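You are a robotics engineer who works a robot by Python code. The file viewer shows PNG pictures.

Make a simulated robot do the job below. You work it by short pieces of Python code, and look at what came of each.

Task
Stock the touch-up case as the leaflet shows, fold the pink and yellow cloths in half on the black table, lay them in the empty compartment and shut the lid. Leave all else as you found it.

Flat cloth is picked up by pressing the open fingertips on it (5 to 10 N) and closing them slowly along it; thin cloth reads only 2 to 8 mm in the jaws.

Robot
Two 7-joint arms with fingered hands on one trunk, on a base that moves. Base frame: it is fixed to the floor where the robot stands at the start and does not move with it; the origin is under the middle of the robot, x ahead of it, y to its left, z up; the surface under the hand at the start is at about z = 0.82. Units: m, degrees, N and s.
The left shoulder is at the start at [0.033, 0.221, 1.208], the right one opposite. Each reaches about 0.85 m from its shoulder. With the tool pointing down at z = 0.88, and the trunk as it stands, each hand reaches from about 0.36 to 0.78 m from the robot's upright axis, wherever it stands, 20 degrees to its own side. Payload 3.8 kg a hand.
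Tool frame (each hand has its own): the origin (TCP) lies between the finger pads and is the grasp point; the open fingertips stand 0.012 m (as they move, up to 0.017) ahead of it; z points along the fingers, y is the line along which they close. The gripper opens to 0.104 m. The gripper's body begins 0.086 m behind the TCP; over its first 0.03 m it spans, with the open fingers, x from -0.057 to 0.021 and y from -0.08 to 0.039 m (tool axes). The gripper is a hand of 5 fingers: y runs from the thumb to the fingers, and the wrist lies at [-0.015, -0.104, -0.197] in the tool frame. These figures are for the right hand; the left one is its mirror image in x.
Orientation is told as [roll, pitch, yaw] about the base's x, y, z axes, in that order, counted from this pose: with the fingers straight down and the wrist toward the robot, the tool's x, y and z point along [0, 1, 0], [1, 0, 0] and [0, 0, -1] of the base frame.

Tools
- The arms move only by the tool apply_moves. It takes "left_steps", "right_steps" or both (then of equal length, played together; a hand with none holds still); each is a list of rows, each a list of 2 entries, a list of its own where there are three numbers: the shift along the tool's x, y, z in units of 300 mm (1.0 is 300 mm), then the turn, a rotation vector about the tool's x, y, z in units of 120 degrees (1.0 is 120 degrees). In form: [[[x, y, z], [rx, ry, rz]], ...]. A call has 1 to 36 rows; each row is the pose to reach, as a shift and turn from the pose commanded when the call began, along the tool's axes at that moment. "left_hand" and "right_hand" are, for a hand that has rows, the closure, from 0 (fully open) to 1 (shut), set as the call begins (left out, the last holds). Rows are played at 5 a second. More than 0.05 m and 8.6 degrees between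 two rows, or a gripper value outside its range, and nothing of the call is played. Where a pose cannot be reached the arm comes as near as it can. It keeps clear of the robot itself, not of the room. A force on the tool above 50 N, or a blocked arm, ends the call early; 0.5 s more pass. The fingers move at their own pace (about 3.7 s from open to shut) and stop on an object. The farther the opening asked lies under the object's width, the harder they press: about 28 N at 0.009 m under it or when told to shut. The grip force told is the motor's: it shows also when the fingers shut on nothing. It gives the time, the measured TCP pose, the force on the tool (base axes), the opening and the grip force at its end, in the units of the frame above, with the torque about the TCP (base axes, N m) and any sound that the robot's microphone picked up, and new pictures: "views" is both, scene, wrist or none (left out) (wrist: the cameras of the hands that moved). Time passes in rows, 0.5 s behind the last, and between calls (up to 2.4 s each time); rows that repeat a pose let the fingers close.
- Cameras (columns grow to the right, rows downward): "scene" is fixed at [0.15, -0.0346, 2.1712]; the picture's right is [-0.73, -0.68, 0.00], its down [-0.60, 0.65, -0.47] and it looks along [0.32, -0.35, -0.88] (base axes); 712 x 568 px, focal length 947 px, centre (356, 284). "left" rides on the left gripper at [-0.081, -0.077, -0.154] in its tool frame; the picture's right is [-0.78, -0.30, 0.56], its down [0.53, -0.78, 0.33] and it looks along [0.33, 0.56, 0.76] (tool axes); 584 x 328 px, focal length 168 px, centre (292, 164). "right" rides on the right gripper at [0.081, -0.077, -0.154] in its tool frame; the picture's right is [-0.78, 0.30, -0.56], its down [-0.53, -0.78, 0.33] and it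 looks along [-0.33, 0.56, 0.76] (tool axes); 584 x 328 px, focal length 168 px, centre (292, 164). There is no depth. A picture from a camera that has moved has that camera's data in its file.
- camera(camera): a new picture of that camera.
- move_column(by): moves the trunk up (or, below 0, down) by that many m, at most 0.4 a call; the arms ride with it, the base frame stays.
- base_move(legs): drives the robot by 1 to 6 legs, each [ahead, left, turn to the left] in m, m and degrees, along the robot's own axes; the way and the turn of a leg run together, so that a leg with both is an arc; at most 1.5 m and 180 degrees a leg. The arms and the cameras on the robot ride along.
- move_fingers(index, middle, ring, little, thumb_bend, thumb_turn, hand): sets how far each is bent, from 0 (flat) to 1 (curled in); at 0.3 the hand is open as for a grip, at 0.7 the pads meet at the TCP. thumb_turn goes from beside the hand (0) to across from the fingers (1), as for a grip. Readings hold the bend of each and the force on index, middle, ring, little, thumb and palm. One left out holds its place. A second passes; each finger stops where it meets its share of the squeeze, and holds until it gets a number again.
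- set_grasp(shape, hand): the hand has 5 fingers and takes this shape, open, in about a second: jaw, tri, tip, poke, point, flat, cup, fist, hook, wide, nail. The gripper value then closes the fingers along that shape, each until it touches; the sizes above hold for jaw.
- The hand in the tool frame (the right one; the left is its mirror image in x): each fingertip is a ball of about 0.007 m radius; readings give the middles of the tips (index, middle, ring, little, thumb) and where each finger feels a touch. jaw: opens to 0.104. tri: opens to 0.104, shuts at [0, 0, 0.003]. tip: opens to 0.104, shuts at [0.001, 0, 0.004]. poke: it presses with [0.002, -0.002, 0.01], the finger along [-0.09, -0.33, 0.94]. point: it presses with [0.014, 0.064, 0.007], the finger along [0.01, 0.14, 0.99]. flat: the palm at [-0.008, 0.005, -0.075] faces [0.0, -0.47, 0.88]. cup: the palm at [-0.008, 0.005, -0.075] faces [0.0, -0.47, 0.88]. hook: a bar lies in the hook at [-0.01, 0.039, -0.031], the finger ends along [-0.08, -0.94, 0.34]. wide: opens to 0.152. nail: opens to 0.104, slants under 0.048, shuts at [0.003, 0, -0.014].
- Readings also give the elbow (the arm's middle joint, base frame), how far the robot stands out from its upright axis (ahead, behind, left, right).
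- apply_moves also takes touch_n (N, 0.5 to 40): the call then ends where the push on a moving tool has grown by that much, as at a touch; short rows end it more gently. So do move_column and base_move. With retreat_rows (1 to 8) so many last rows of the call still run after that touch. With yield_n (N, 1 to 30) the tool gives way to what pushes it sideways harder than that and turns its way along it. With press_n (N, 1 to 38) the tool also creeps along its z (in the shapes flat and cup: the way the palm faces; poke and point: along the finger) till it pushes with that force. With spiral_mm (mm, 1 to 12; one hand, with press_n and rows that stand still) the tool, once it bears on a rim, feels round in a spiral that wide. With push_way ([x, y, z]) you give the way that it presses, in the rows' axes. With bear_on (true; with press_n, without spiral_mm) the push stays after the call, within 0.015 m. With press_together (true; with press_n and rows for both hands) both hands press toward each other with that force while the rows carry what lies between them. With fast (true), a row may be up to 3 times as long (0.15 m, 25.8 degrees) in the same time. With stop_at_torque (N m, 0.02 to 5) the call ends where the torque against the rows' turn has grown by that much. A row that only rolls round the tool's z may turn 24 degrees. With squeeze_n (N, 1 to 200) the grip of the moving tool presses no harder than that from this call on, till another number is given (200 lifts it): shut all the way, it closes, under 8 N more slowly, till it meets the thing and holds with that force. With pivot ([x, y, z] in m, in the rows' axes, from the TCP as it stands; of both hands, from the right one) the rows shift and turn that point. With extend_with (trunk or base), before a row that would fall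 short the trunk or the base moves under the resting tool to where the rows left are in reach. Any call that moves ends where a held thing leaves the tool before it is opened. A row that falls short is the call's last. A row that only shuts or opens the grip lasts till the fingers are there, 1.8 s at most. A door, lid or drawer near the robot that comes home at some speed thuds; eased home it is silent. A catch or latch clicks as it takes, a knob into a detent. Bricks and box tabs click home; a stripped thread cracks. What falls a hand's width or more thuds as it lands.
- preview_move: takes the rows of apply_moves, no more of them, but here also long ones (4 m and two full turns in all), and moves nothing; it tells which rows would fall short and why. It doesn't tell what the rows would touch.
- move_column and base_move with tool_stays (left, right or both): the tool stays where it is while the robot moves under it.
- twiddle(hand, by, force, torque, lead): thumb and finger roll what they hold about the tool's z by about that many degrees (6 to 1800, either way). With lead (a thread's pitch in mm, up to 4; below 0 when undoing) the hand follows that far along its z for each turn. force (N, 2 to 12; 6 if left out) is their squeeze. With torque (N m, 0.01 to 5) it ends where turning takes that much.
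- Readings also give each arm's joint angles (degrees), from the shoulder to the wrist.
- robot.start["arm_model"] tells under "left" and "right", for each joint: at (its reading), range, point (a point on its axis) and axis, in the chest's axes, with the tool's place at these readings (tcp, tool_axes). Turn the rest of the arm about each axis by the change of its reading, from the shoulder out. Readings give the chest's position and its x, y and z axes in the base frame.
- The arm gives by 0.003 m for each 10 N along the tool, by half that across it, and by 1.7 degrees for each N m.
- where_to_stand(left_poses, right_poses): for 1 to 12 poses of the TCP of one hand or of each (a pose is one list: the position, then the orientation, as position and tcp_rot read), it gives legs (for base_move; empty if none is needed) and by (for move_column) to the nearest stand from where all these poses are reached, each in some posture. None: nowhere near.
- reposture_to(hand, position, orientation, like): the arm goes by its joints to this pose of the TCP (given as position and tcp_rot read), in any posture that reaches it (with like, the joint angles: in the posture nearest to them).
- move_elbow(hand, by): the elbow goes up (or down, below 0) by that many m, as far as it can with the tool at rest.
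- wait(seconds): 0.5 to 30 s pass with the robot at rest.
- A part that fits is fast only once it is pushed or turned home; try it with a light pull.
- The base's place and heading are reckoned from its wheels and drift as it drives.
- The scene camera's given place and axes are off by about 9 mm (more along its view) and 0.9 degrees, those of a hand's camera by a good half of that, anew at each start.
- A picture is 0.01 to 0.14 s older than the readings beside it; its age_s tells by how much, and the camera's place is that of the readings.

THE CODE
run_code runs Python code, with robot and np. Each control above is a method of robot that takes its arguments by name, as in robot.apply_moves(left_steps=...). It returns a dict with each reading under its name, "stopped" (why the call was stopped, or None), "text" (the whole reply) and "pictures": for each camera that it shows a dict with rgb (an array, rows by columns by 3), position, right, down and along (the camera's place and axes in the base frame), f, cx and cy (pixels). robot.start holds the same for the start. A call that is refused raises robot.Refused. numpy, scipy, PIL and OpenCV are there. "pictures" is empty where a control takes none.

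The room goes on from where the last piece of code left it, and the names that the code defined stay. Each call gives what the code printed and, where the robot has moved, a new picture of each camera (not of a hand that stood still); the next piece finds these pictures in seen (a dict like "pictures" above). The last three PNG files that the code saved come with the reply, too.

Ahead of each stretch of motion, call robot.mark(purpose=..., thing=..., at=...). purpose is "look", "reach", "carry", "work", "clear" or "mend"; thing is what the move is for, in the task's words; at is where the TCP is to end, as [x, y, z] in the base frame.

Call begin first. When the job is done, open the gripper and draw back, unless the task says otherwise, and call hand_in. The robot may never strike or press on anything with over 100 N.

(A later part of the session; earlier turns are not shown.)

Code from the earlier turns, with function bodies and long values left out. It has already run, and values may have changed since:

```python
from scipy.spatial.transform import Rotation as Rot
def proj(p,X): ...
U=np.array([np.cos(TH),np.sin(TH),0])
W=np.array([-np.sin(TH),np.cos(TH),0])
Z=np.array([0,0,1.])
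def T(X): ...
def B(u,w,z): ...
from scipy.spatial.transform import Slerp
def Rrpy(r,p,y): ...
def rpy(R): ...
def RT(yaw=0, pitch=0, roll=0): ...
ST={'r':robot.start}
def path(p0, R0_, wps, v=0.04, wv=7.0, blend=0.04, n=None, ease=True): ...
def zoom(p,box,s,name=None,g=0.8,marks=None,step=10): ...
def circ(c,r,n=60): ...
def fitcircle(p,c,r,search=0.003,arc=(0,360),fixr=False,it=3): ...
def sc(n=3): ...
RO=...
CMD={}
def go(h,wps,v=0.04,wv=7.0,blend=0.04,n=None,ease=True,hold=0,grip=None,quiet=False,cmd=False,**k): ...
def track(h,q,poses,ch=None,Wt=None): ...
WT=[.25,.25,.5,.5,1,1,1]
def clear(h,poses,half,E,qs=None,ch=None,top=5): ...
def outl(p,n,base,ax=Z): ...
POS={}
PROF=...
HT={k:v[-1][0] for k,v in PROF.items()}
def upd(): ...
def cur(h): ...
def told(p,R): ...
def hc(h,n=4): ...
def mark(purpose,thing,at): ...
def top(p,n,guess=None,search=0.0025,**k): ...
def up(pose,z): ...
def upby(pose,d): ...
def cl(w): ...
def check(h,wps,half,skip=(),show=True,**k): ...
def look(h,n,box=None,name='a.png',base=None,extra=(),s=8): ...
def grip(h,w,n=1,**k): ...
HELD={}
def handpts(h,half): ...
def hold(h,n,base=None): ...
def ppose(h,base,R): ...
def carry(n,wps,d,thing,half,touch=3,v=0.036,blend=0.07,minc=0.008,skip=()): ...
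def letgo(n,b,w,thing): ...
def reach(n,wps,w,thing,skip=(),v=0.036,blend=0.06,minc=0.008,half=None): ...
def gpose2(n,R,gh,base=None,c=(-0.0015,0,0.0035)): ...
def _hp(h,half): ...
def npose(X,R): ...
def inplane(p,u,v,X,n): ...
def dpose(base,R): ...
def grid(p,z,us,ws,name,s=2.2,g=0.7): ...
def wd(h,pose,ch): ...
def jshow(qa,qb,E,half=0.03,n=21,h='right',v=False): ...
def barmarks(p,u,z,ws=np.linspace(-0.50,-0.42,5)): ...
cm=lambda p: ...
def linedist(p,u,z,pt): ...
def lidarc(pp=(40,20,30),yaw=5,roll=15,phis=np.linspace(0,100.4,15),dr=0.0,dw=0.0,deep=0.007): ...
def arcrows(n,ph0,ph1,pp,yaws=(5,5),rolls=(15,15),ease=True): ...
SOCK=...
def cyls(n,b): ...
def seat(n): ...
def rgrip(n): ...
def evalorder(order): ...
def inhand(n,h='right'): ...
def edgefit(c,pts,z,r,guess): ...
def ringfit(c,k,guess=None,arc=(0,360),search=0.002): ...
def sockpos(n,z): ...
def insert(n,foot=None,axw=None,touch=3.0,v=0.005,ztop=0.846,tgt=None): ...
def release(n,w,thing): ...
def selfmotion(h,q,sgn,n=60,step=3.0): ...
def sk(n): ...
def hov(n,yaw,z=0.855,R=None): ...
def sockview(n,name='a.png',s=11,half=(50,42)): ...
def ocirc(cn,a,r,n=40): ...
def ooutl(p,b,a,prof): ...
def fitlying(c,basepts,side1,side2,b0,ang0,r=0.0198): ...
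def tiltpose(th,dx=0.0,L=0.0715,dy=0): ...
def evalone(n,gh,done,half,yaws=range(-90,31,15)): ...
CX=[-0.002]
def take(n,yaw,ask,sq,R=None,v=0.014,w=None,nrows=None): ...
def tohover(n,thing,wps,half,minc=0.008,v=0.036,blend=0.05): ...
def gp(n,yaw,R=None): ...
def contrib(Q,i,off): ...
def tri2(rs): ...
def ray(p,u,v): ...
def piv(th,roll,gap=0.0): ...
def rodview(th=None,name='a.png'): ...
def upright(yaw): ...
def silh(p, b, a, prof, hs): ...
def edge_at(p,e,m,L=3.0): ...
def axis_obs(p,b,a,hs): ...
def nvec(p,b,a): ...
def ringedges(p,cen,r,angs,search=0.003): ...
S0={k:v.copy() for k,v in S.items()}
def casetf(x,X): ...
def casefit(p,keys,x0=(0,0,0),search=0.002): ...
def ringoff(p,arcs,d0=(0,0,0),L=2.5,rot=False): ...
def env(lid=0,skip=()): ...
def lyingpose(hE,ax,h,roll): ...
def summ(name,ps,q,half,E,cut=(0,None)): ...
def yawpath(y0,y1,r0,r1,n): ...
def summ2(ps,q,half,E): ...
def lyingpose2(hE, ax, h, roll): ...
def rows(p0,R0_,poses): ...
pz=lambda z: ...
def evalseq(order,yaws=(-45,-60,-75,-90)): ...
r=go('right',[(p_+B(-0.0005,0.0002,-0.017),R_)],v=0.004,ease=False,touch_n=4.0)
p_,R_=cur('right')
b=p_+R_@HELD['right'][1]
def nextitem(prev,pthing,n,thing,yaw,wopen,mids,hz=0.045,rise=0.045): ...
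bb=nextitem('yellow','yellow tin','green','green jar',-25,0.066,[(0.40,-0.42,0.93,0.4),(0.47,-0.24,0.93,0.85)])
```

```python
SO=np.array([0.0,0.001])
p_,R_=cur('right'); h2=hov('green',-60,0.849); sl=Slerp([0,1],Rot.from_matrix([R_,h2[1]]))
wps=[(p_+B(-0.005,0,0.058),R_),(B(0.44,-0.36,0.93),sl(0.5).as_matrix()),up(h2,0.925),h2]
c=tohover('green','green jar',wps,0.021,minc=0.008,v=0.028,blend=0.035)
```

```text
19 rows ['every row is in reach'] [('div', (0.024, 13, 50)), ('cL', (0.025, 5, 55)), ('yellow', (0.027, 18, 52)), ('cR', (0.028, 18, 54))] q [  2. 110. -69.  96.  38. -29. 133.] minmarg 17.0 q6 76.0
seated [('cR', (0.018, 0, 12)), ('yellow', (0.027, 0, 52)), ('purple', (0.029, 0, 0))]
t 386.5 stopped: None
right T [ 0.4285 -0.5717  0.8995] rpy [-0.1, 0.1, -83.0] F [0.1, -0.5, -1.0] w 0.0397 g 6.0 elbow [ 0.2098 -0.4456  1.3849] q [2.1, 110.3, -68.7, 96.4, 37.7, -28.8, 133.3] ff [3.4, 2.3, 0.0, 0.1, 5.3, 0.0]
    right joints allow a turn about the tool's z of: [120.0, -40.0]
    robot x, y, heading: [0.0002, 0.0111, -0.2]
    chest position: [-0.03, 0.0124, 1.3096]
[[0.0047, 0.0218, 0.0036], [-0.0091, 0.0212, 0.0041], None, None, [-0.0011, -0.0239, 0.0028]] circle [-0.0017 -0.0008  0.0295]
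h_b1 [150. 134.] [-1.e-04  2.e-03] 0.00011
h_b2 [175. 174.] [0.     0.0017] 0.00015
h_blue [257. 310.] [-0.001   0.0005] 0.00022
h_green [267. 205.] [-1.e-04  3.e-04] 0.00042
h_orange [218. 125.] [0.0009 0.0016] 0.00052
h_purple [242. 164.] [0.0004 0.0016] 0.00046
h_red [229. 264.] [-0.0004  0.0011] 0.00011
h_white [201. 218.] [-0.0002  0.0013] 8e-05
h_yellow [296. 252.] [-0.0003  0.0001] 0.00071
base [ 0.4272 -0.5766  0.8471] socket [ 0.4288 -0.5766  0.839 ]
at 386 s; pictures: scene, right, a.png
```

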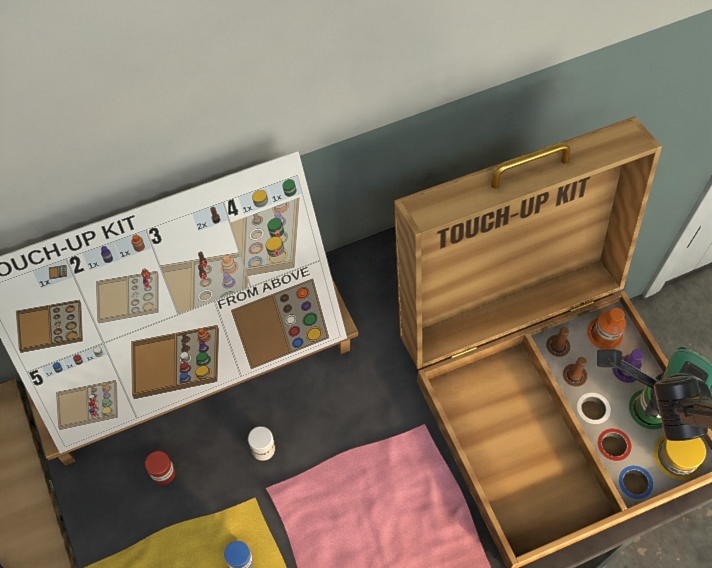

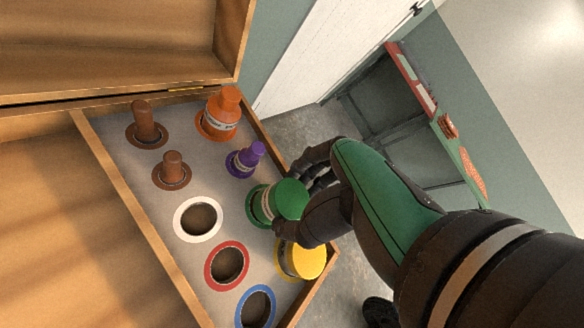

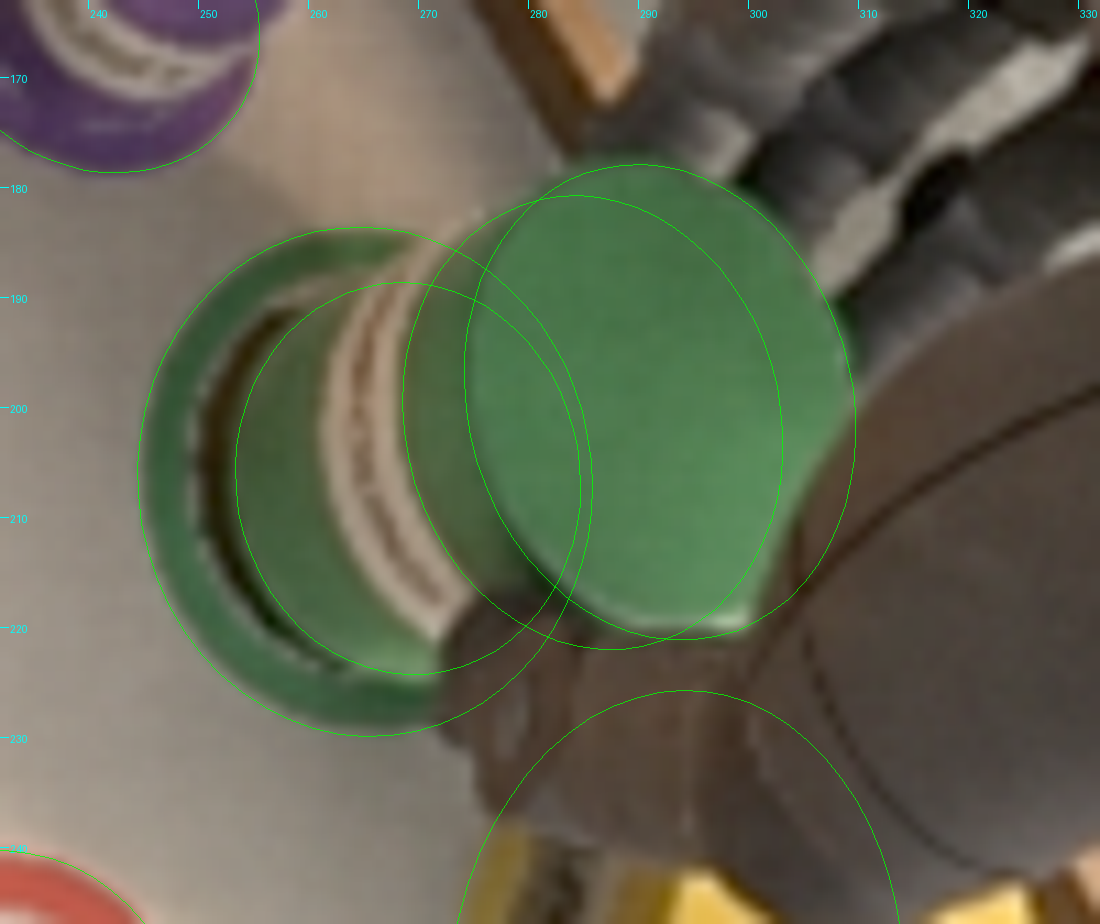

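```python
SO=np.array([0.0,0.0008])
b=insert('green',touch=3.5,v=0.004,ztop=0.845)
```

```text
t 388.7 stopped: stopped in row 8 (right hand): the force on the tool changed by as much as was asked; the commanded pose now lies on the row's line, as far along as the tool got
right T [ 0.4308 -0.5722  0.8757] rpy [-0.1, 0.0, -83.0] F [-0.1, -0.2, -0.4] w 0.04 g 5.7 elbow [ 0.2116 -0.4501  1.3621] q [2.3, 105.7, -68.6, 92.9, 35.7, -29.7, 133.6] ff [3.2, 2.5, 0.1, 0.0, 5.5, 0.1]
    right joints allow a turn about the tool's z of: [120.0, -30.0]
    robot x, y, heading: [0.0002, 0.0111, -0.2]
    chest position: [-0.03, 0.0123, 1.3096]
    stopped in row 8 (right hand): the force on the tool changed by as much as was asked; the commanded pose now lies on the row's line, as far along as the tool got
foot at [ 0.4296 -0.5772  0.8233] socket [ 0.4288 -0.5768] [[0.0054, 0.0223, 0.0039], [-0.0088, 0.0213, 0.0039], None, None, [0.0, -0.0243, 0.0031]]
at 389 s; pictures: scene, right, a.png
```

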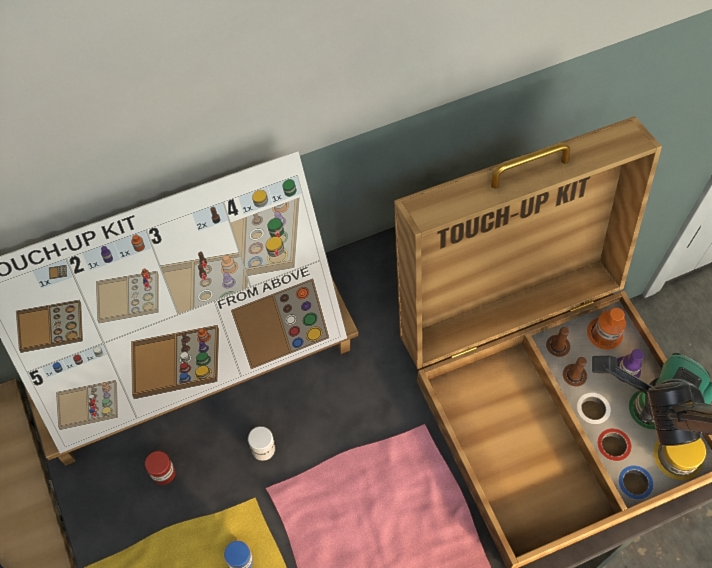

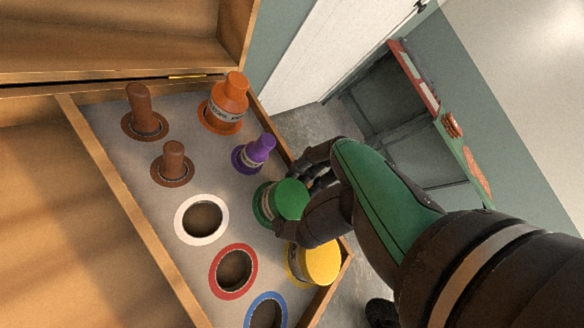

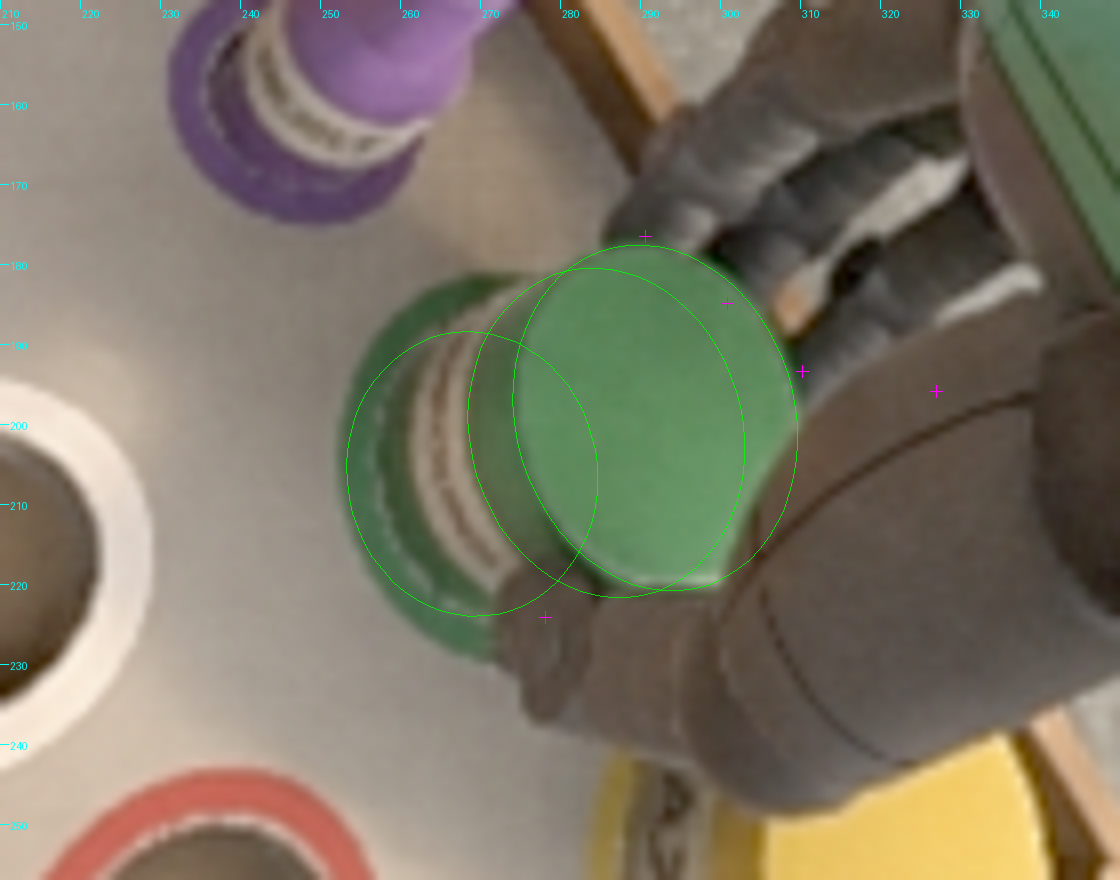

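```python
bb=nextitem('green','green jar','blue','blue pot',5,0.056,[(0.44,-0.36,0.935,0.35),(0.465,-0.02,0.925,0.9)],hz=0.042,rise=0.045)
```

```text
t 390.0 None w 0.0552 g 0.0 ff [0.0, 0.0, 0.0, 0.0, 0.1, 0.0] F [-0.1, -0.3, 0.2] [[0.0056, 0.0355, 0.0045], [-0.0112, 0.0349, 0.0035], [-0.0273, 0.0356, 0.0015], [-0.0435, 0.0376, -0.0122], [-0.0005, -0.0377, 0.0026]]
21 rows ['every row is in reach'] [('purple', (0.029, 0, 0)), ('cR', (0.031, 0, 12)), ('blue', (0.031, 20, 0)), ('purple_cap', (0.032, 2, 0))] q [ 27.  35. -52. 108.   7. -83.  71.] minmarg 13.0 q6 85.0
at grip [('white', (0.084, 0, 19)), ('red', (0.103, 0, 3)), ('leaflet', (0.151, 0, 21))]
t 394.7 stopped: None
right T [0.4712 0.0613 0.9016] rpy [-0.3, 0.2, -18.1] F [0.2, -0.6, 0.0] w 0.0555 g 0.0 elbow [ 0.2764 -0.277   1.0999] q [30.3, 36.7, -55.7, 107.4, 9.1, -82.7, 73.5] ff [0.0, 0.0, 0.0, 0.0, 0.1, 0.0]
    right joints allow a turn about the tool's z of: [70.0, -230.0]
    robot x, y, heading: [0.0002, 0.0111, -0.2]
    chest position: [-0.03, 0.0127, 1.3094]
[-0.0014 -0.003   0.    ] 0.0169 0.0002
at 395 s; pictures: scene, right, a.png, b.png
```

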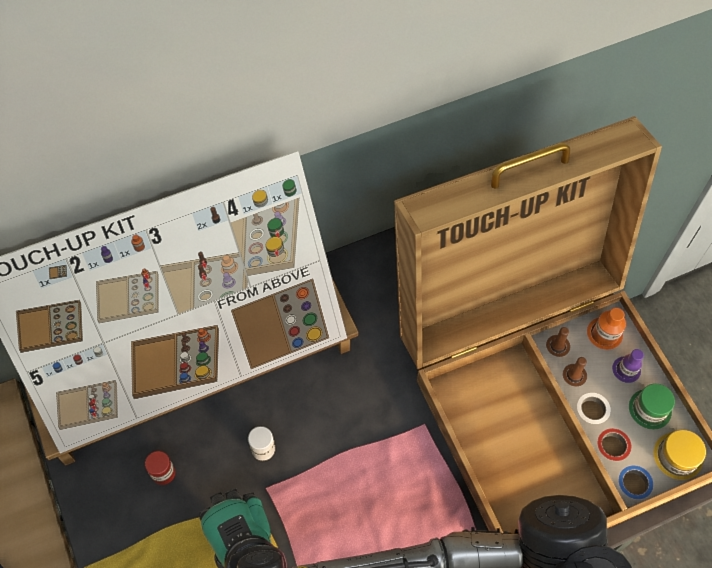

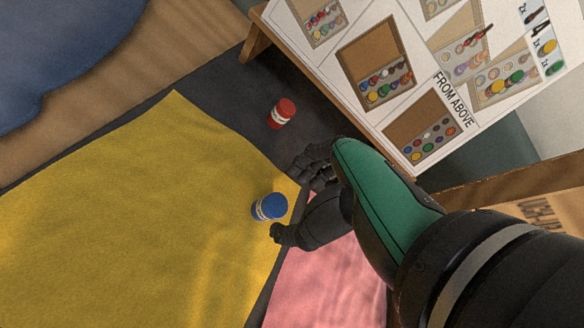

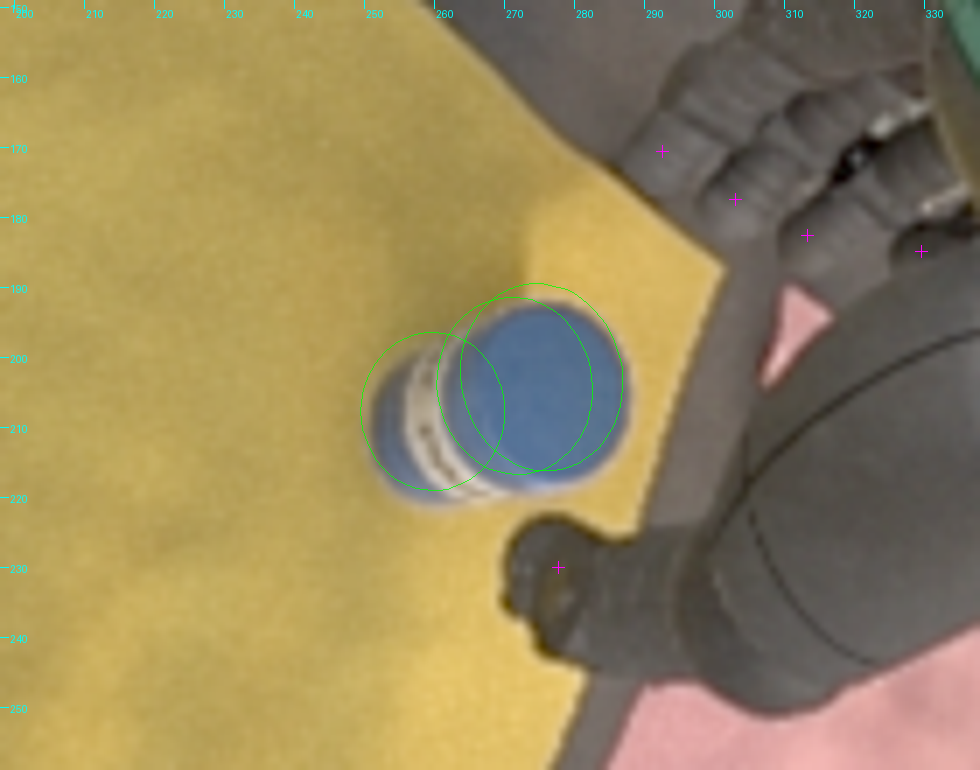

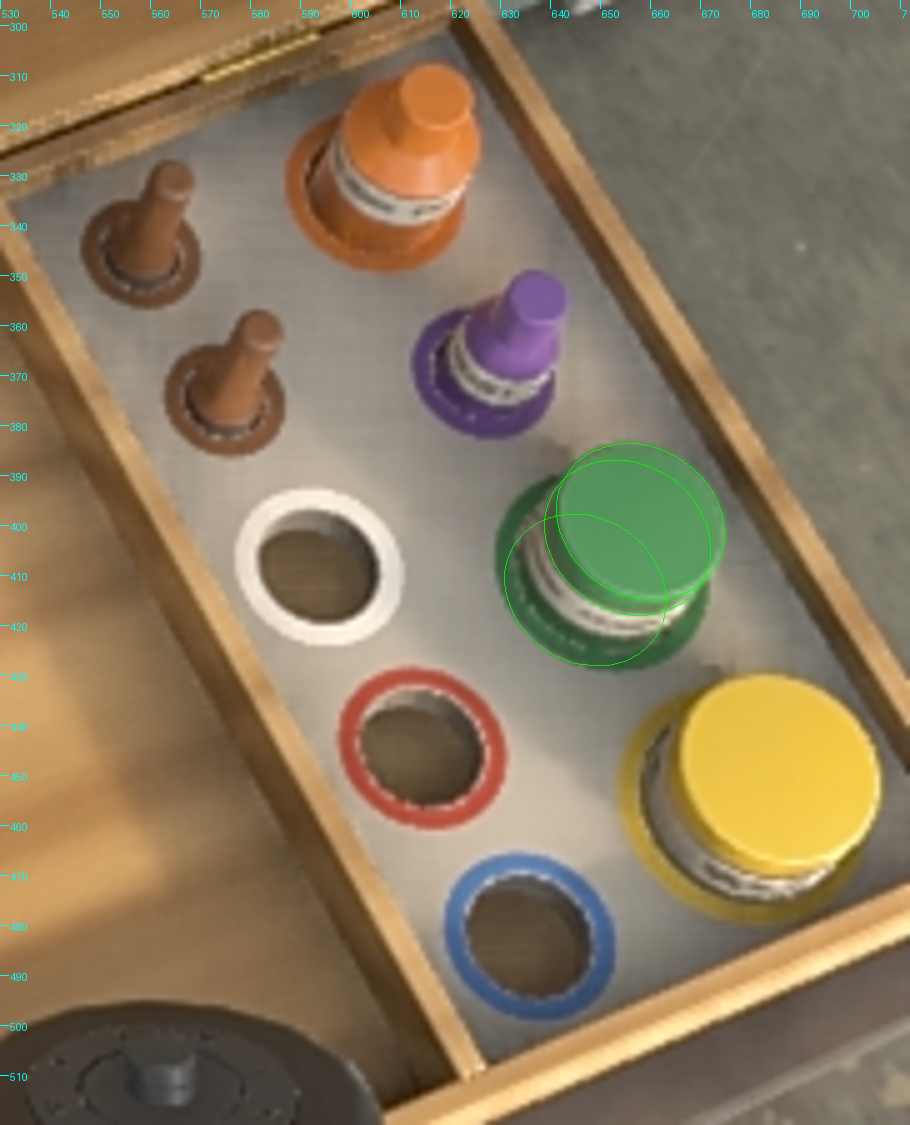

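```python
POS['blue']=bb.copy(); upd()
c=take('blue',5,0.0225,12,w=0.050)
```

```text
t 396.0 stopped: None
right T [0.4695 0.0574 0.8609] rpy [-0.1, -0.4, -18.2] F [0.2, -0.4, 0.3] w 0.0499 g 0.0 elbow [ 0.2649 -0.2786  1.091 ] q [27.3, 35.9, -57.2, 103.0, 5.0, -77.0, 75.7] ff [0.0, 0.0, 0.1, 0.0, 0.0, 0.1]
    right joints allow a turn about the tool's z of: [100.0, -220.0]
    robot x, y, heading: [0.0002, 0.0111, -0.2]
    chest position: [-0.0299, 0.0128, 1.3094]
t 397.4 None w 0.0276 g 11.3 ff [6.5, 2.8, 0.0, 0.1, 9.3, 0.0] F [0.4, -0.5, 1.1] [[0.0059, 0.0205, 0.0039], [-0.011, 0.0206, 0.0041], [-0.0267, 0.016, 0.0003], [-0.0433, 0.0179, -0.0119], [-0.0009, -0.0211, 0.0021]]
touch [[0.0034, 0.0167, 0.0038], [-0.0089, 0.0155, 0.004], None, None, [-0.0008, -0.0161, 0.0022]] circle [-0.0027  0.0005  0.0217]
[-0.0016  0.0002  0.0465]
top in hand [-0.0034  0.0003 -0.0035] 0.0184 0.00063
at 397 s; pictures: scene, right, a.png
```

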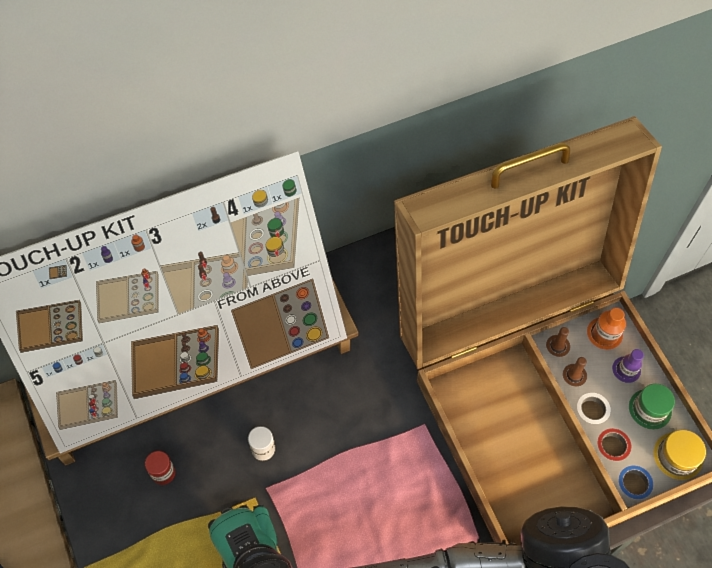

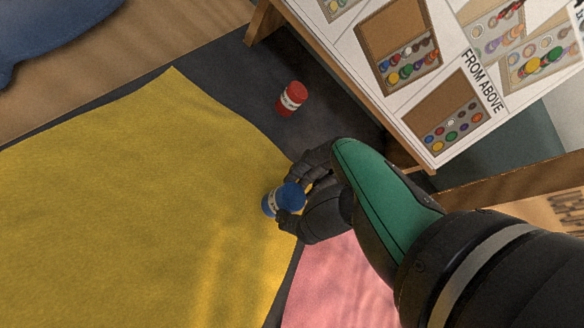

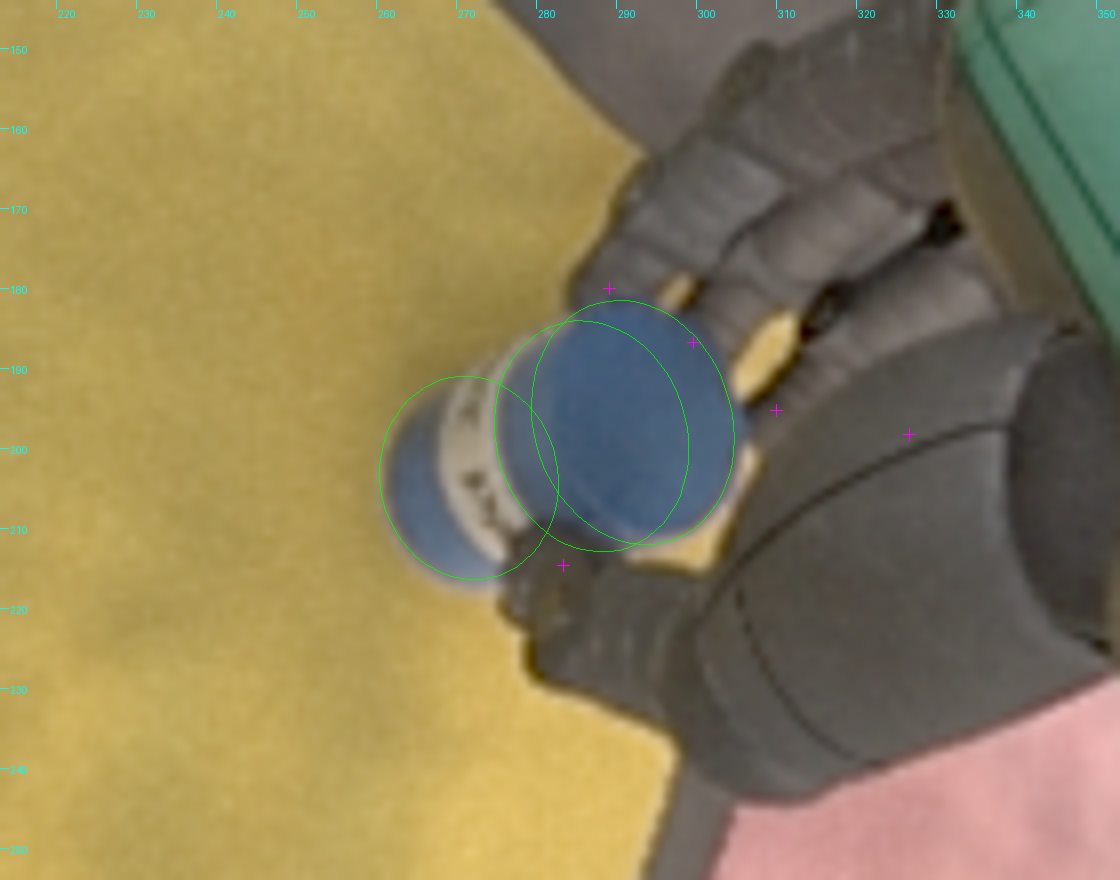

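```python
HELD['right']=('blue',np.array([-0.0024,0.0,0.0465]),HELD['right'][2]); SO=np.array([-0.0003,0.001])
p_,R_=cur('right'); h2=hov('blue',-70,0.850); sl=Slerp([0,1],Rot.from_matrix([R_,h2[1]]))
wps=[(p_+B(-0.003,-0.01,0.045),R_),(B(0.42,-0.22,0.922),sl(0.35).as_matrix()),(B(0.37,-0.40,0.922),sl(0.8).as_matrix()),up(h2,0.918),h2]
c=tohover('blue','blue pot',wps,0.014,minc=0.006,v=0.032,blend=0.035)
```

```text
22 rows ['every row is in reach'] [('div', (0.009, 21, 51)), ('cF', (0.018, 21, 53)), ('cL', (0.025, 12, 55)), ('yellow', (0.029, 21, 6))] q [  3. 115. -73. 119.  29. -46. 156.] minmarg 8.0 q6 84.0
seated [('div', (0.006, 0, 24)), ('yellow', (0.011, 0, 7)), ('cF', (0.018, 0, 53))]
t 402.3 stopped: None
right T [ 0.3458 -0.4949  0.8954] rpy [-0.1, 0.3, -92.9] F [0.3, -0.4, -0.4] w 0.0264 g 12.6 elbow [ 0.2024 -0.441   1.407 ] q [3.2, 114.9, -72.9, 118.9, 29.3, -45.4, 155.7] ff [6.3, 3.3, 0.0, 0.0, 9.1, 0.0]
    right joints allow a turn about the tool's z of: [90.0, -60.0]
    robot x, y, heading: [0.0002, 0.0111, -0.2]
    chest position: [-0.0301, 0.0124, 1.3096]
[[0.0041, 0.0164, 0.0046], [-0.0089, 0.0156, 0.0045], None, None, [-0.0011, -0.0164, 0.0024]] circle [-0.0027  0.0009  0.0214]
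h_b1 [151.  68.] [0.0002 0.0017] 0.00016
h_b2 [180. 103.] [0.0008 0.0012] 0.00014
h_blue [269. 207.] [ 0.0003 -0.0003] 0.00023
h_green [265. 134.] [ 0.0013 -0.0004] 0.00039
h_orange [210.  64.] [0.0013 0.0015] 0.00041
h_purple [237.  99.] [0.0009 0.0017] 0.00039
h_red [241. 174.] [0.0009 0.0004] 0.00023
h_white [211. 138.] [0.0009 0.0007] 0.00017
h_yellow [295. 171.] [-0.0022  0.0001] 0.0011
base [ 0.3438 -0.4991  0.8489] socket [ 0.3423 -0.4983  0.839 ]
at 402 s; pictures: scene, right, a.png
```

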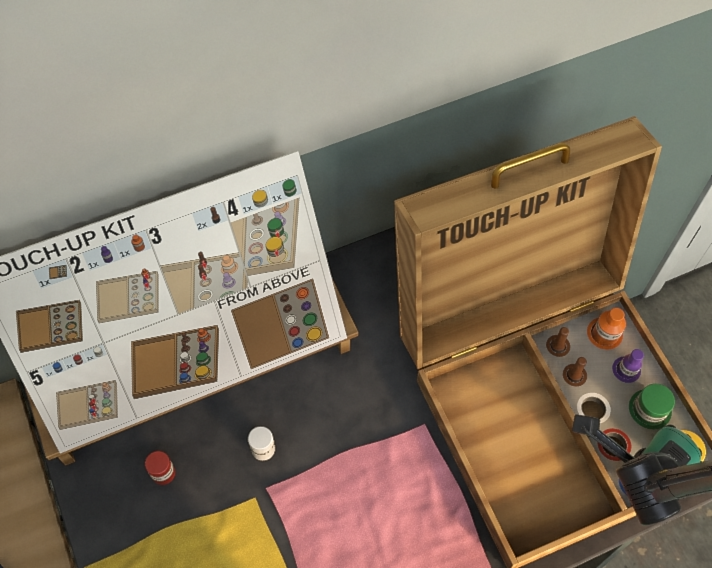

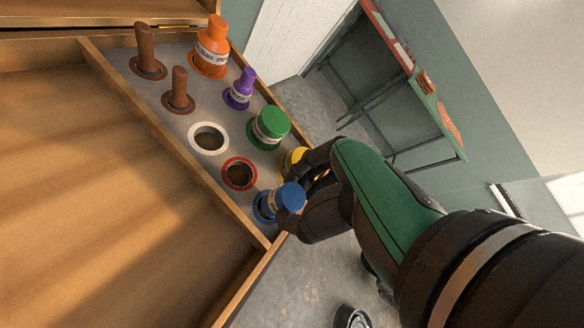

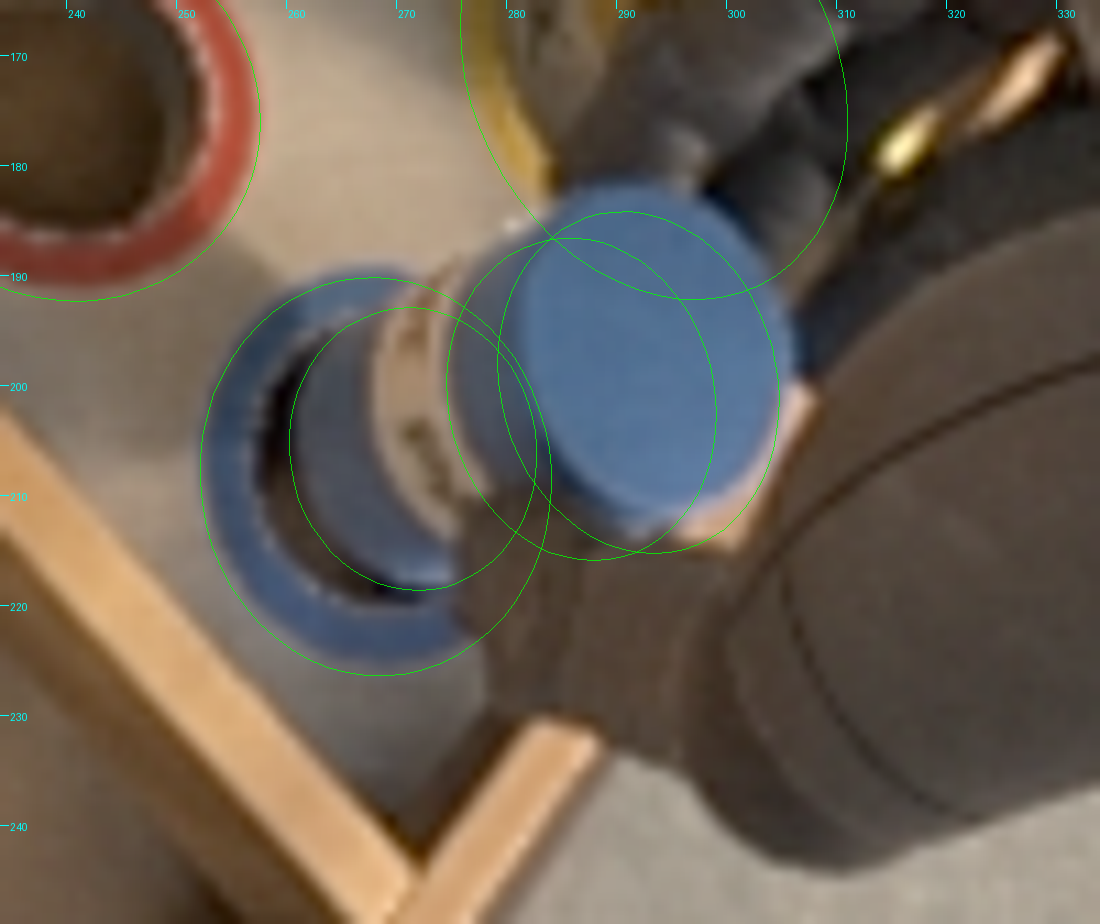

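```python
def camtool(h):
    p=robot.camera(camera=h)['pictures'][h]; sg=1 if h=='right' else -1
    Cw=np.array([p['right'],p['down'],p['along']]).T
    return p,Cw
# camera-in-tool from the start data
st=robot.start
def camT(h):
    p=st['pictures'][h]; R=Rrpy(*st[h+'_tcp_rot']); P=np.array(st[h+'_position'])
    return R.T@(np.array(p['position'])-P),R.T@np.array([p['right'],p['down'],p['along']]).T
CT={h:camT(h) for h in ('left','right') if h in st['pictures']}
print(CT)
def settled(h,n=3):
    Ps=[];Rs=[]
    for i in range(n):
        p,Cw=camtool(h); R=Cw@np.linalg.inv(CT[h][1]); u_,_,vt=np.linalg.svd(R); R=u_@vt; Ps.append(np.array(p['position'])-R@CT[h][0]); Rs.append(R)
    return np.mean(Ps,0),Rot.from_matrix(Rs).mean().as_matrix()
P,R=settled('right'); print(T(P),rpy(R),T(ST['r']['right_position']),ST['r']['right_tcp_rot'],T(told(*CMD['right'])[0]),rpy(CMD['right'][1]))
print(robot.camera(camera='right')['text'])
```

```text
{'left': (array([-0.08002591, -0.07646433, -0.15548029]), array([[-0.77679223,  0.53408951,  0.33388031],
       [-0.29661664, -0.77778228,  0.55406298],
       [ 0.55559187,  0.33136634,  0.76257011]])), 'right': (array([ 0.0802755 , -0.07802028, -0.15388872]), array([[-0.77559829, -0.5347101 , -0.33542573],
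       [ 0.29589851, -0.77735245,  0.5550207 ],
       [-0.55749079,  0.33128275,  0.76118299]]))}
[ 0.3464 -0.4973  0.8954] [ -0.14395146   0.27299549 -92.9056491 ] [ 0.3458 -0.4949  0.8954] [-0.1, 0.3, -92.9] [ 0.3441 -0.494   0.8965] [  0.   0. -93.]
taken
at 402 s; pictures: none, as the robot has not moved
```

```python
def relfit(c,n,arc=None):
    # foot edge and ring, both in this picture's own frame
    p_,R_=cur('right'); b=p_+R_@HELD['right'][1]; k=SOCK[n]
    ring,_,e1=ringfit(c,k,SO,search=0.003)
    o=np.array(c['position']); az=np.degrees(np.arctan2((o-b)@W,(o-b)@U)); arc=arc or (az-65,az+55)
    tp,_,e3=fitcircle(c,b+Z*HT[n],PROF[n][-1][1],search=0.003,fixr=True)
    ft,_,e2=fitcircle(c,b+(tp-Z*HT[n]-b)*0.5,PROF[n][0][1],search=0.0018,arc=arc,fixr=True)
    print('ring',T(ring),round(e1,5),'foot',T(ft),round(e2,5),'top',T(tp),round(e3,5),'model',T(b))
    uv=proj(c,b+Z*0.02).astype(int)
    zoom(c,(uv[0]-35,uv[1]-30,uv[0]+35,uv[1]+30),15,'a.png',g=0.6,step=5,marks=[proj(c,circ(ring,RO[k])),proj(c,circ(ft,PROF[n][0][1])),proj(c,circ(tp,PROF[n][-1][1]))])
    return ring,ft,tp
c=hc('right',8); ring,ft,tp=relfit(c,'blue')
```

```text
ring [ 0.3429 -0.4996  0.8389] 0.00026 foot [ 0.3441 -0.5005  0.8489] 0.00015 top [ 0.3439 -0.5032  0.8989] 0.00036 model [ 0.3438 -0.4991  0.8489]
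at 402 s; pictures: a.png
```

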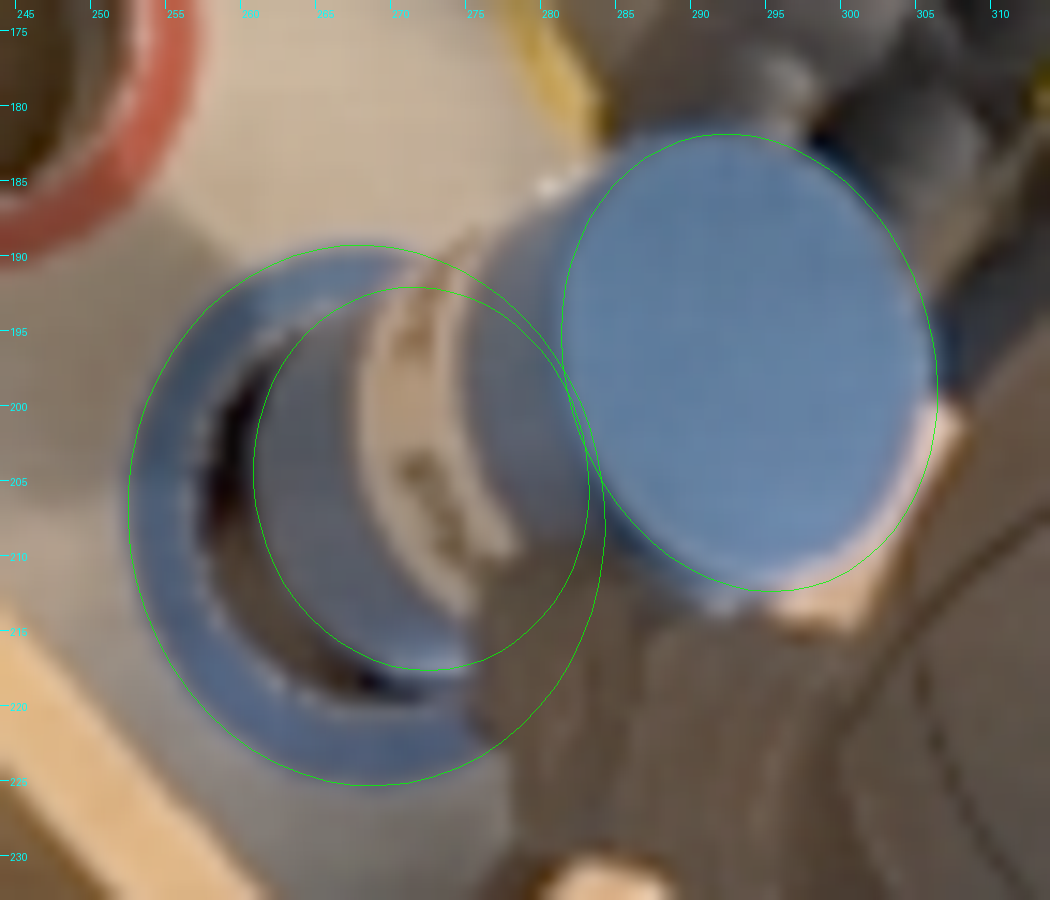

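```python
aw=B(0,-0.033,1); aw/=np.linalg.norm(aw)
b=insert('blue',foot=ft,axw=aw,touch=3.5,v=0.004,ztop=0.845,tgt=ring)
```

```text
t 404.6 stopped: stopped in row 8 (right hand): the force on the tool changed by as much as was asked; the commanded pose now lies on the row's line, as far along as the tool got
right T [ 0.3449 -0.4925  0.8694] rpy [-0.7, -1.3, -92.9] F [0.1, -0.7, 0.1] w 0.0264 g 12.2 elbow [ 0.2076 -0.4486  1.3778] q [2.8, 109.0, -72.7, 116.0, 26.5, -49.8, 156.8] ff [6.4, 3.6, 0.0, 0.0, 9.4, 0.0]
    right joints allow a turn about the tool's z of: [80.0, -60.0]
    robot x, y, heading: [0.0002, 0.0111, -0.2]
    chest position: [-0.0301, 0.0124, 1.3096]
    stopped in row 8 (right hand): the force on the tool changed by as much as was asked; the commanded pose now lies on the row's line, as far along as the tool got
foot at [ 0.3431 -0.4995  0.823 ] socket [ 0.3429 -0.4996] [[0.0036, 0.0177, 0.0051], [-0.0075, 0.0165, 0.0043], None, None, [-0.0017, -0.0159, 0.0025]]
at 405 s; pictures: scene, right, a.png
```

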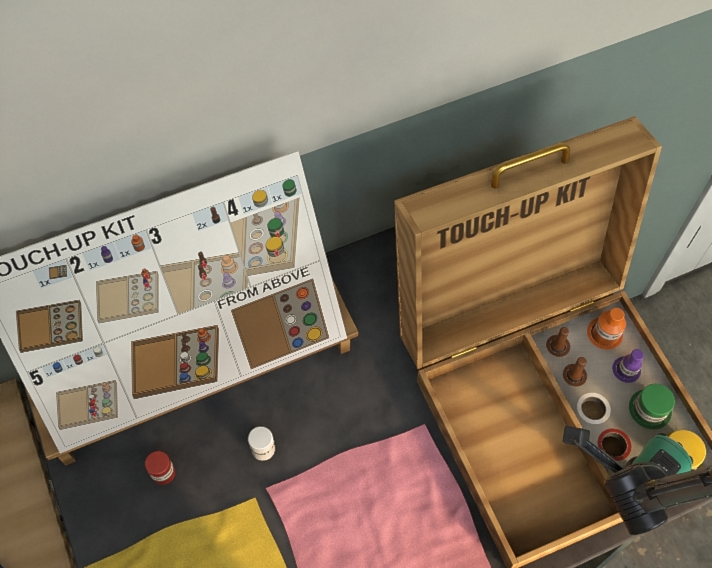

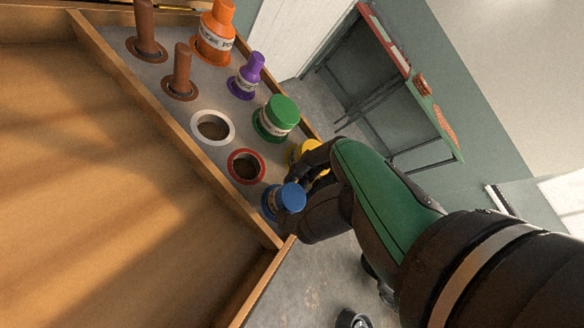

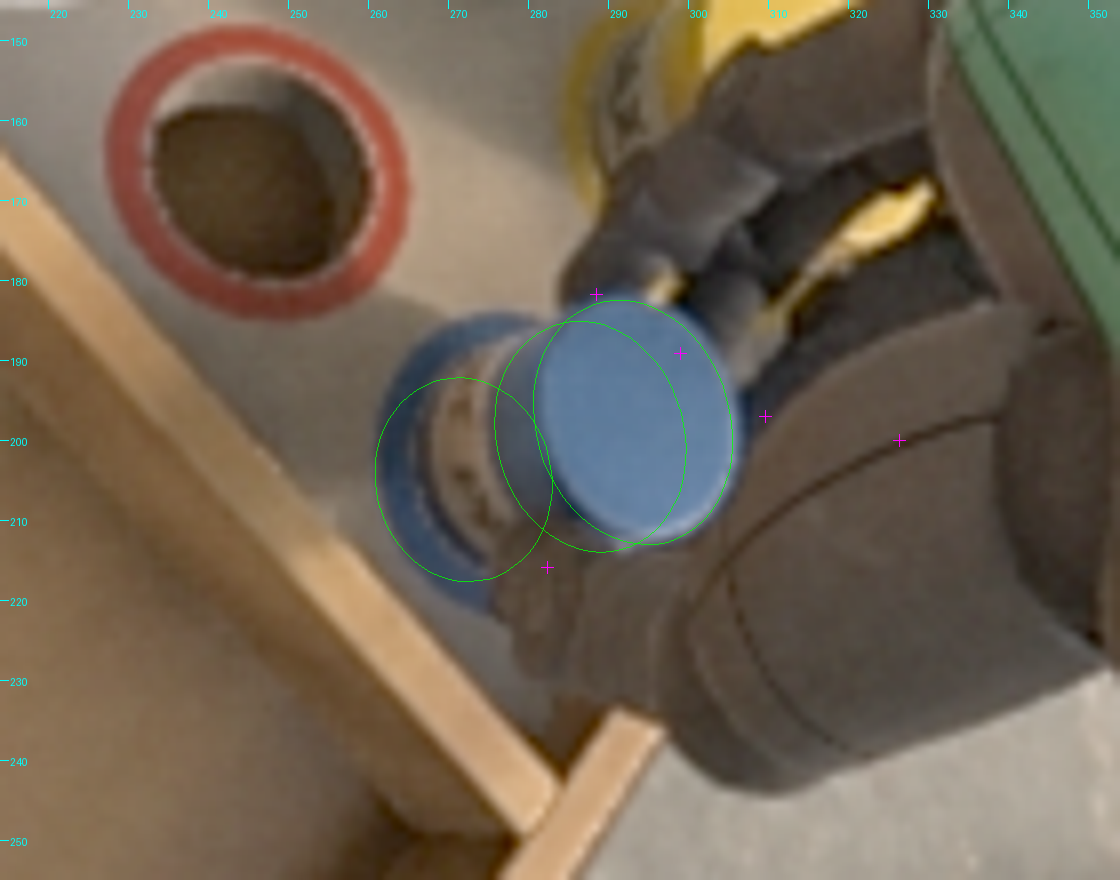

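```python
sv=HELD.pop('right'); q0=np.array(ST['r']['right_joint angles']); p_,R_=cur('right')
for n in ('red','white'):
  for yaw in (-60,-40,-20,0,20,40,60):
    g=gp(n,yaw); sl=Slerp([0,1],Rot.from_matrix([R_,g[1]]))
    ps=path(p_,R_,[(p_+Z*0.045,R_),(B(0.45,-0.2,0.935),sl(0.5).as_matrix()),(g[0]+B(-0.02,-0.02,0.05),g[1]),upby(g,0.03),g]); o=track('right',q0,ps,Wt=WT)
    print(n,yaw,o[-1][0].round(0),round(max(e for a,e in o),4),round(wd('right',g,None),3),clear('right',[g,upby(g,0.02),upby(g,0.04)],0.025,env(100.4,sk(n)),top=3))
HELD['right']=sv
```

```text
red -60 [ 62.  -5. -61.  21.  15. -82. 114.] 0.0395 0.669 [('shelf', (0.011, 1, 3)), ('leaflet', (0.011, 1, 3)), ('white', (0.073, 0, 19))]
red -40 [ 62.  -7. -54.  16.   6. -71.  97.] 0.0108 0.635 [('shelf', (0.001, 1, 3)), ('leaflet', (0.003, 1, 3)), ('white', (0.073, 0, 18))]
red -20 [ 54.   4. -55.  38.   6. -69.  81.] 0.0003 0.606 [('shelf', (-0.004, 1, 3)), ('leaflet', (-0.0, 2, 3)), ('white', (0.08, 0, 18))]
red 0 [ 49.  12. -53.  51.  11. -61.  63.] 0.0003 0.585 [('shelf', (-0.004, 1, 3)), ('leaflet', (-0.004, 1, 15)), ('white', (0.094, 0, 18))]
red 20 [ 47.  17. -51.  56.  22. -51.  39.] 0.0003 0.577 [('shelf', (-0.012, 0, 21)), ('leaflet', (-0.012, 1, 21)), ('white', (0.11, 0, 25))]
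red 40 [ 48.  19. -50.  53.  41. -44.   7.] 0.0002 0.582 [('leaflet', (-0.016, 1, 21)), ('shelf', (-0.012, 1, 19)), ('white', (0.098, 0, 25))]
red 60 [ 51.  17. -48.  42.  64. -45. -31.] 0.0002 0.6 [('leaflet', (-0.014, 0, 22)), ('shelf', (-0.012, 1, 19)), ('white', (0.089, 0, 26))]
white -60 [ 47.  19. -52.  56.  11. -94. 110.] 0.0002 0.576 [('leaflet', (0.034, 1, 3)), ('shelf', (0.035, 1, 3)), ('red', (0.095, 0, 25))]
white -40 [ 41.  26. -51.  69.   9. -87.  96.] 0.0003 0.545 [('leaflet', (0.024, 1, 3)), ('shelf', (0.025, 1, 3)), ('blue', (0.101, 0, 26))]
white -20 [ 36.  33. -49.  78.  10. -75.  80.] 0.0002 0.521 [('shelf', (0.02, 1, 3)), ('leaflet', (0.02, 1, 3)), ('leg', (0.099, 0, 21))]
white 0 [ 33.  38. -47.  82.  16. -63.  62.] 0.0003 0.508 [('leaflet', (0.019, 1, 15)), ('shelf', (0.02, 0, 21)), ('leg', (0.104, 0, 21))]
white 20 [ 32.  42. -45.  82.  29. -50.  38.] 0.0003 0.508 [('shelf', (0.009, 0, 21)), ('leaflet', (0.009, 1, 21)), ('red', (0.101, 0, 3))]
white 40 [ 33.  44. -44.  78.  50. -44.   5.] 0.0003 0.521 [('shelf', (0.004, 0, 21)), ('leaflet', (0.005, 1, 21)), ('red', (0.089, 0, 3))]
white 60 [ 35.  42. -42.  69.  73. -47. -33.] 0.0002 0.545 [('shelf', (0.006, 0, 21)), ('leaflet', (0.007, 1, 21)), ('red', (0.082, 0, 3))]
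at 405 s; pictures: none, as the robot has not moved
```

```python
sv=HELD.pop('right'); POSb=POS['blue'].copy(); POS['blue']=seat('blue'); upd()
Ep=env(100.4,sk('red')); res=[]
for yaw in (-55,-45,-35,-20):
  for pitch in (0,5,10):
    for roll in (0,10,18):
      R=RT(yaw,pitch,roll); g=gpose2('red',R,0.043,c=(CX[0],0.001,0.0035))
      cp=clear('right',[g,upby(g,0.015),(g[0]+B(-0.008,0,0.03),R)],0.022,Ep,top=1)[0]; w_=wd('right',g,None)
      best=None
      for y2 in (-60,-75,-90):
        g2=gpose2('red',RT(y2,pitch,roll),0.043,base=S0['h_red']*[1,1,0]+Z*0.8237,c=(CX[0],0.001,0.0035))
        ci=clear('right',[g2],0.021,Ep,top=1)[0]
        if best is None or ci[1][0]>best[1][1][0]: best=(y2,ci)
      print(yaw,pitch,roll,'pick',cp[0],cp[1][0],'wd %.3f'%w_,'ins',best[0],best[1][0],best[1][1][0])
HELD['right']=sv; POS['blue']=POSb; upd()
```

```text
-55 0 0 pick shelf 0.009 wd 0.660 ins -60 div 0.008
-55 0 10 pick shelf 0.013 wd 0.631 ins -90 div 0.008
-55 0 18 pick shelf 0.016 wd 0.610 ins -90 blue 0.007
-55 5 0 pick shelf 0.01 wd 0.665 ins -60 div 0.005
-55 5 10 pick shelf 0.014 wd 0.636 ins -60 div 0.006
-55 5 18 pick shelf 0.018 wd 0.616 ins -90 div 0.006
-55 10 0 pick leaflet 0.011 wd 0.672 ins -60 div 0.003
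-55 10 10 pick leaflet 0.015 wd 0.642 ins -60 div 0.003
-55 10 18 pick leaflet 0.018 wd 0.622 ins -60 div 0.003
-45 0 0 pick shelf 0.004 wd 0.643 ins -60 div 0.008
-45 0 10 pick shelf 0.008 wd 0.614 ins -90 div 0.008
-45 0 18 pick shelf 0.011 wd 0.594 ins -90 blue 0.007
-45 5 0 pick shelf 0.006 wd 0.646 ins -60 div 0.005
-45 5 10 pick shelf 0.01 wd 0.617 ins -60 div 0.006
-45 5 18 pick shelf 0.013 wd 0.597 ins -90 div 0.006
-45 10 0 pick leaflet 0.007 wd 0.650 ins -60 div 0.003
-45 10 10 pick leaflet 0.011 wd 0.621 ins -60 div 0.003
-45 10 18 pick leaflet 0.014 wd 0.601 ins -60 div 0.003
-35 0 0 pick shelf 0.0 wd 0.627 ins -60 div 0.008
-35 0 10 pick shelf 0.003 wd 0.599 ins -90 div 0.008
-35 0 18 pick shelf 0.006 wd 0.581 ins -90 blue 0.007
-35 5 0 pick shelf 0.002 wd 0.627 ins -60 div 0.005
-35 5 10 pick shelf 0.005 wd 0.599 ins -60 div 0.006
-35 5 18 pick shelf 0.008 wd 0.581 ins -90 div 0.006
-35 10 0 pick shelf 0.005 wd 0.628 ins -60 div 0.003
-35 10 10 pick leaflet 0.007 wd 0.601 ins -60 div 0.003
-35 10 18 pick leaflet 0.009 wd 0.583 ins -60 div 0.003
-20 0 0 pick shelf -0.003 wd 0.606 ins -60 div 0.008
-20 0 10 pick shelf -0.001 wd 0.582 ins -90 div 0.008
-20 0 18 pick shelf 0.0 wd 0.567 ins -90 blue 0.007
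-20 5 0 pick shelf -0.0 wd 0.602 ins -60 div 0.005
-20 5 10 pick shelf 0.001 wd 0.578 ins -60 div 0.006
-20 5 18 pick shelf 0.003 wd 0.564 ins -90 div 0.006
-20 10 0 pick shelf 0.002 wd 0.599 ins -60 div 0.003
-20 10 10 pick shelf 0.004 wd 0.576 ins -60 div 0.003
-20 10 18 pick leaflet 0.005 wd 0.562 ins -60 div 0.003
at 405 s; pictures: none, as the robot has not moved
```

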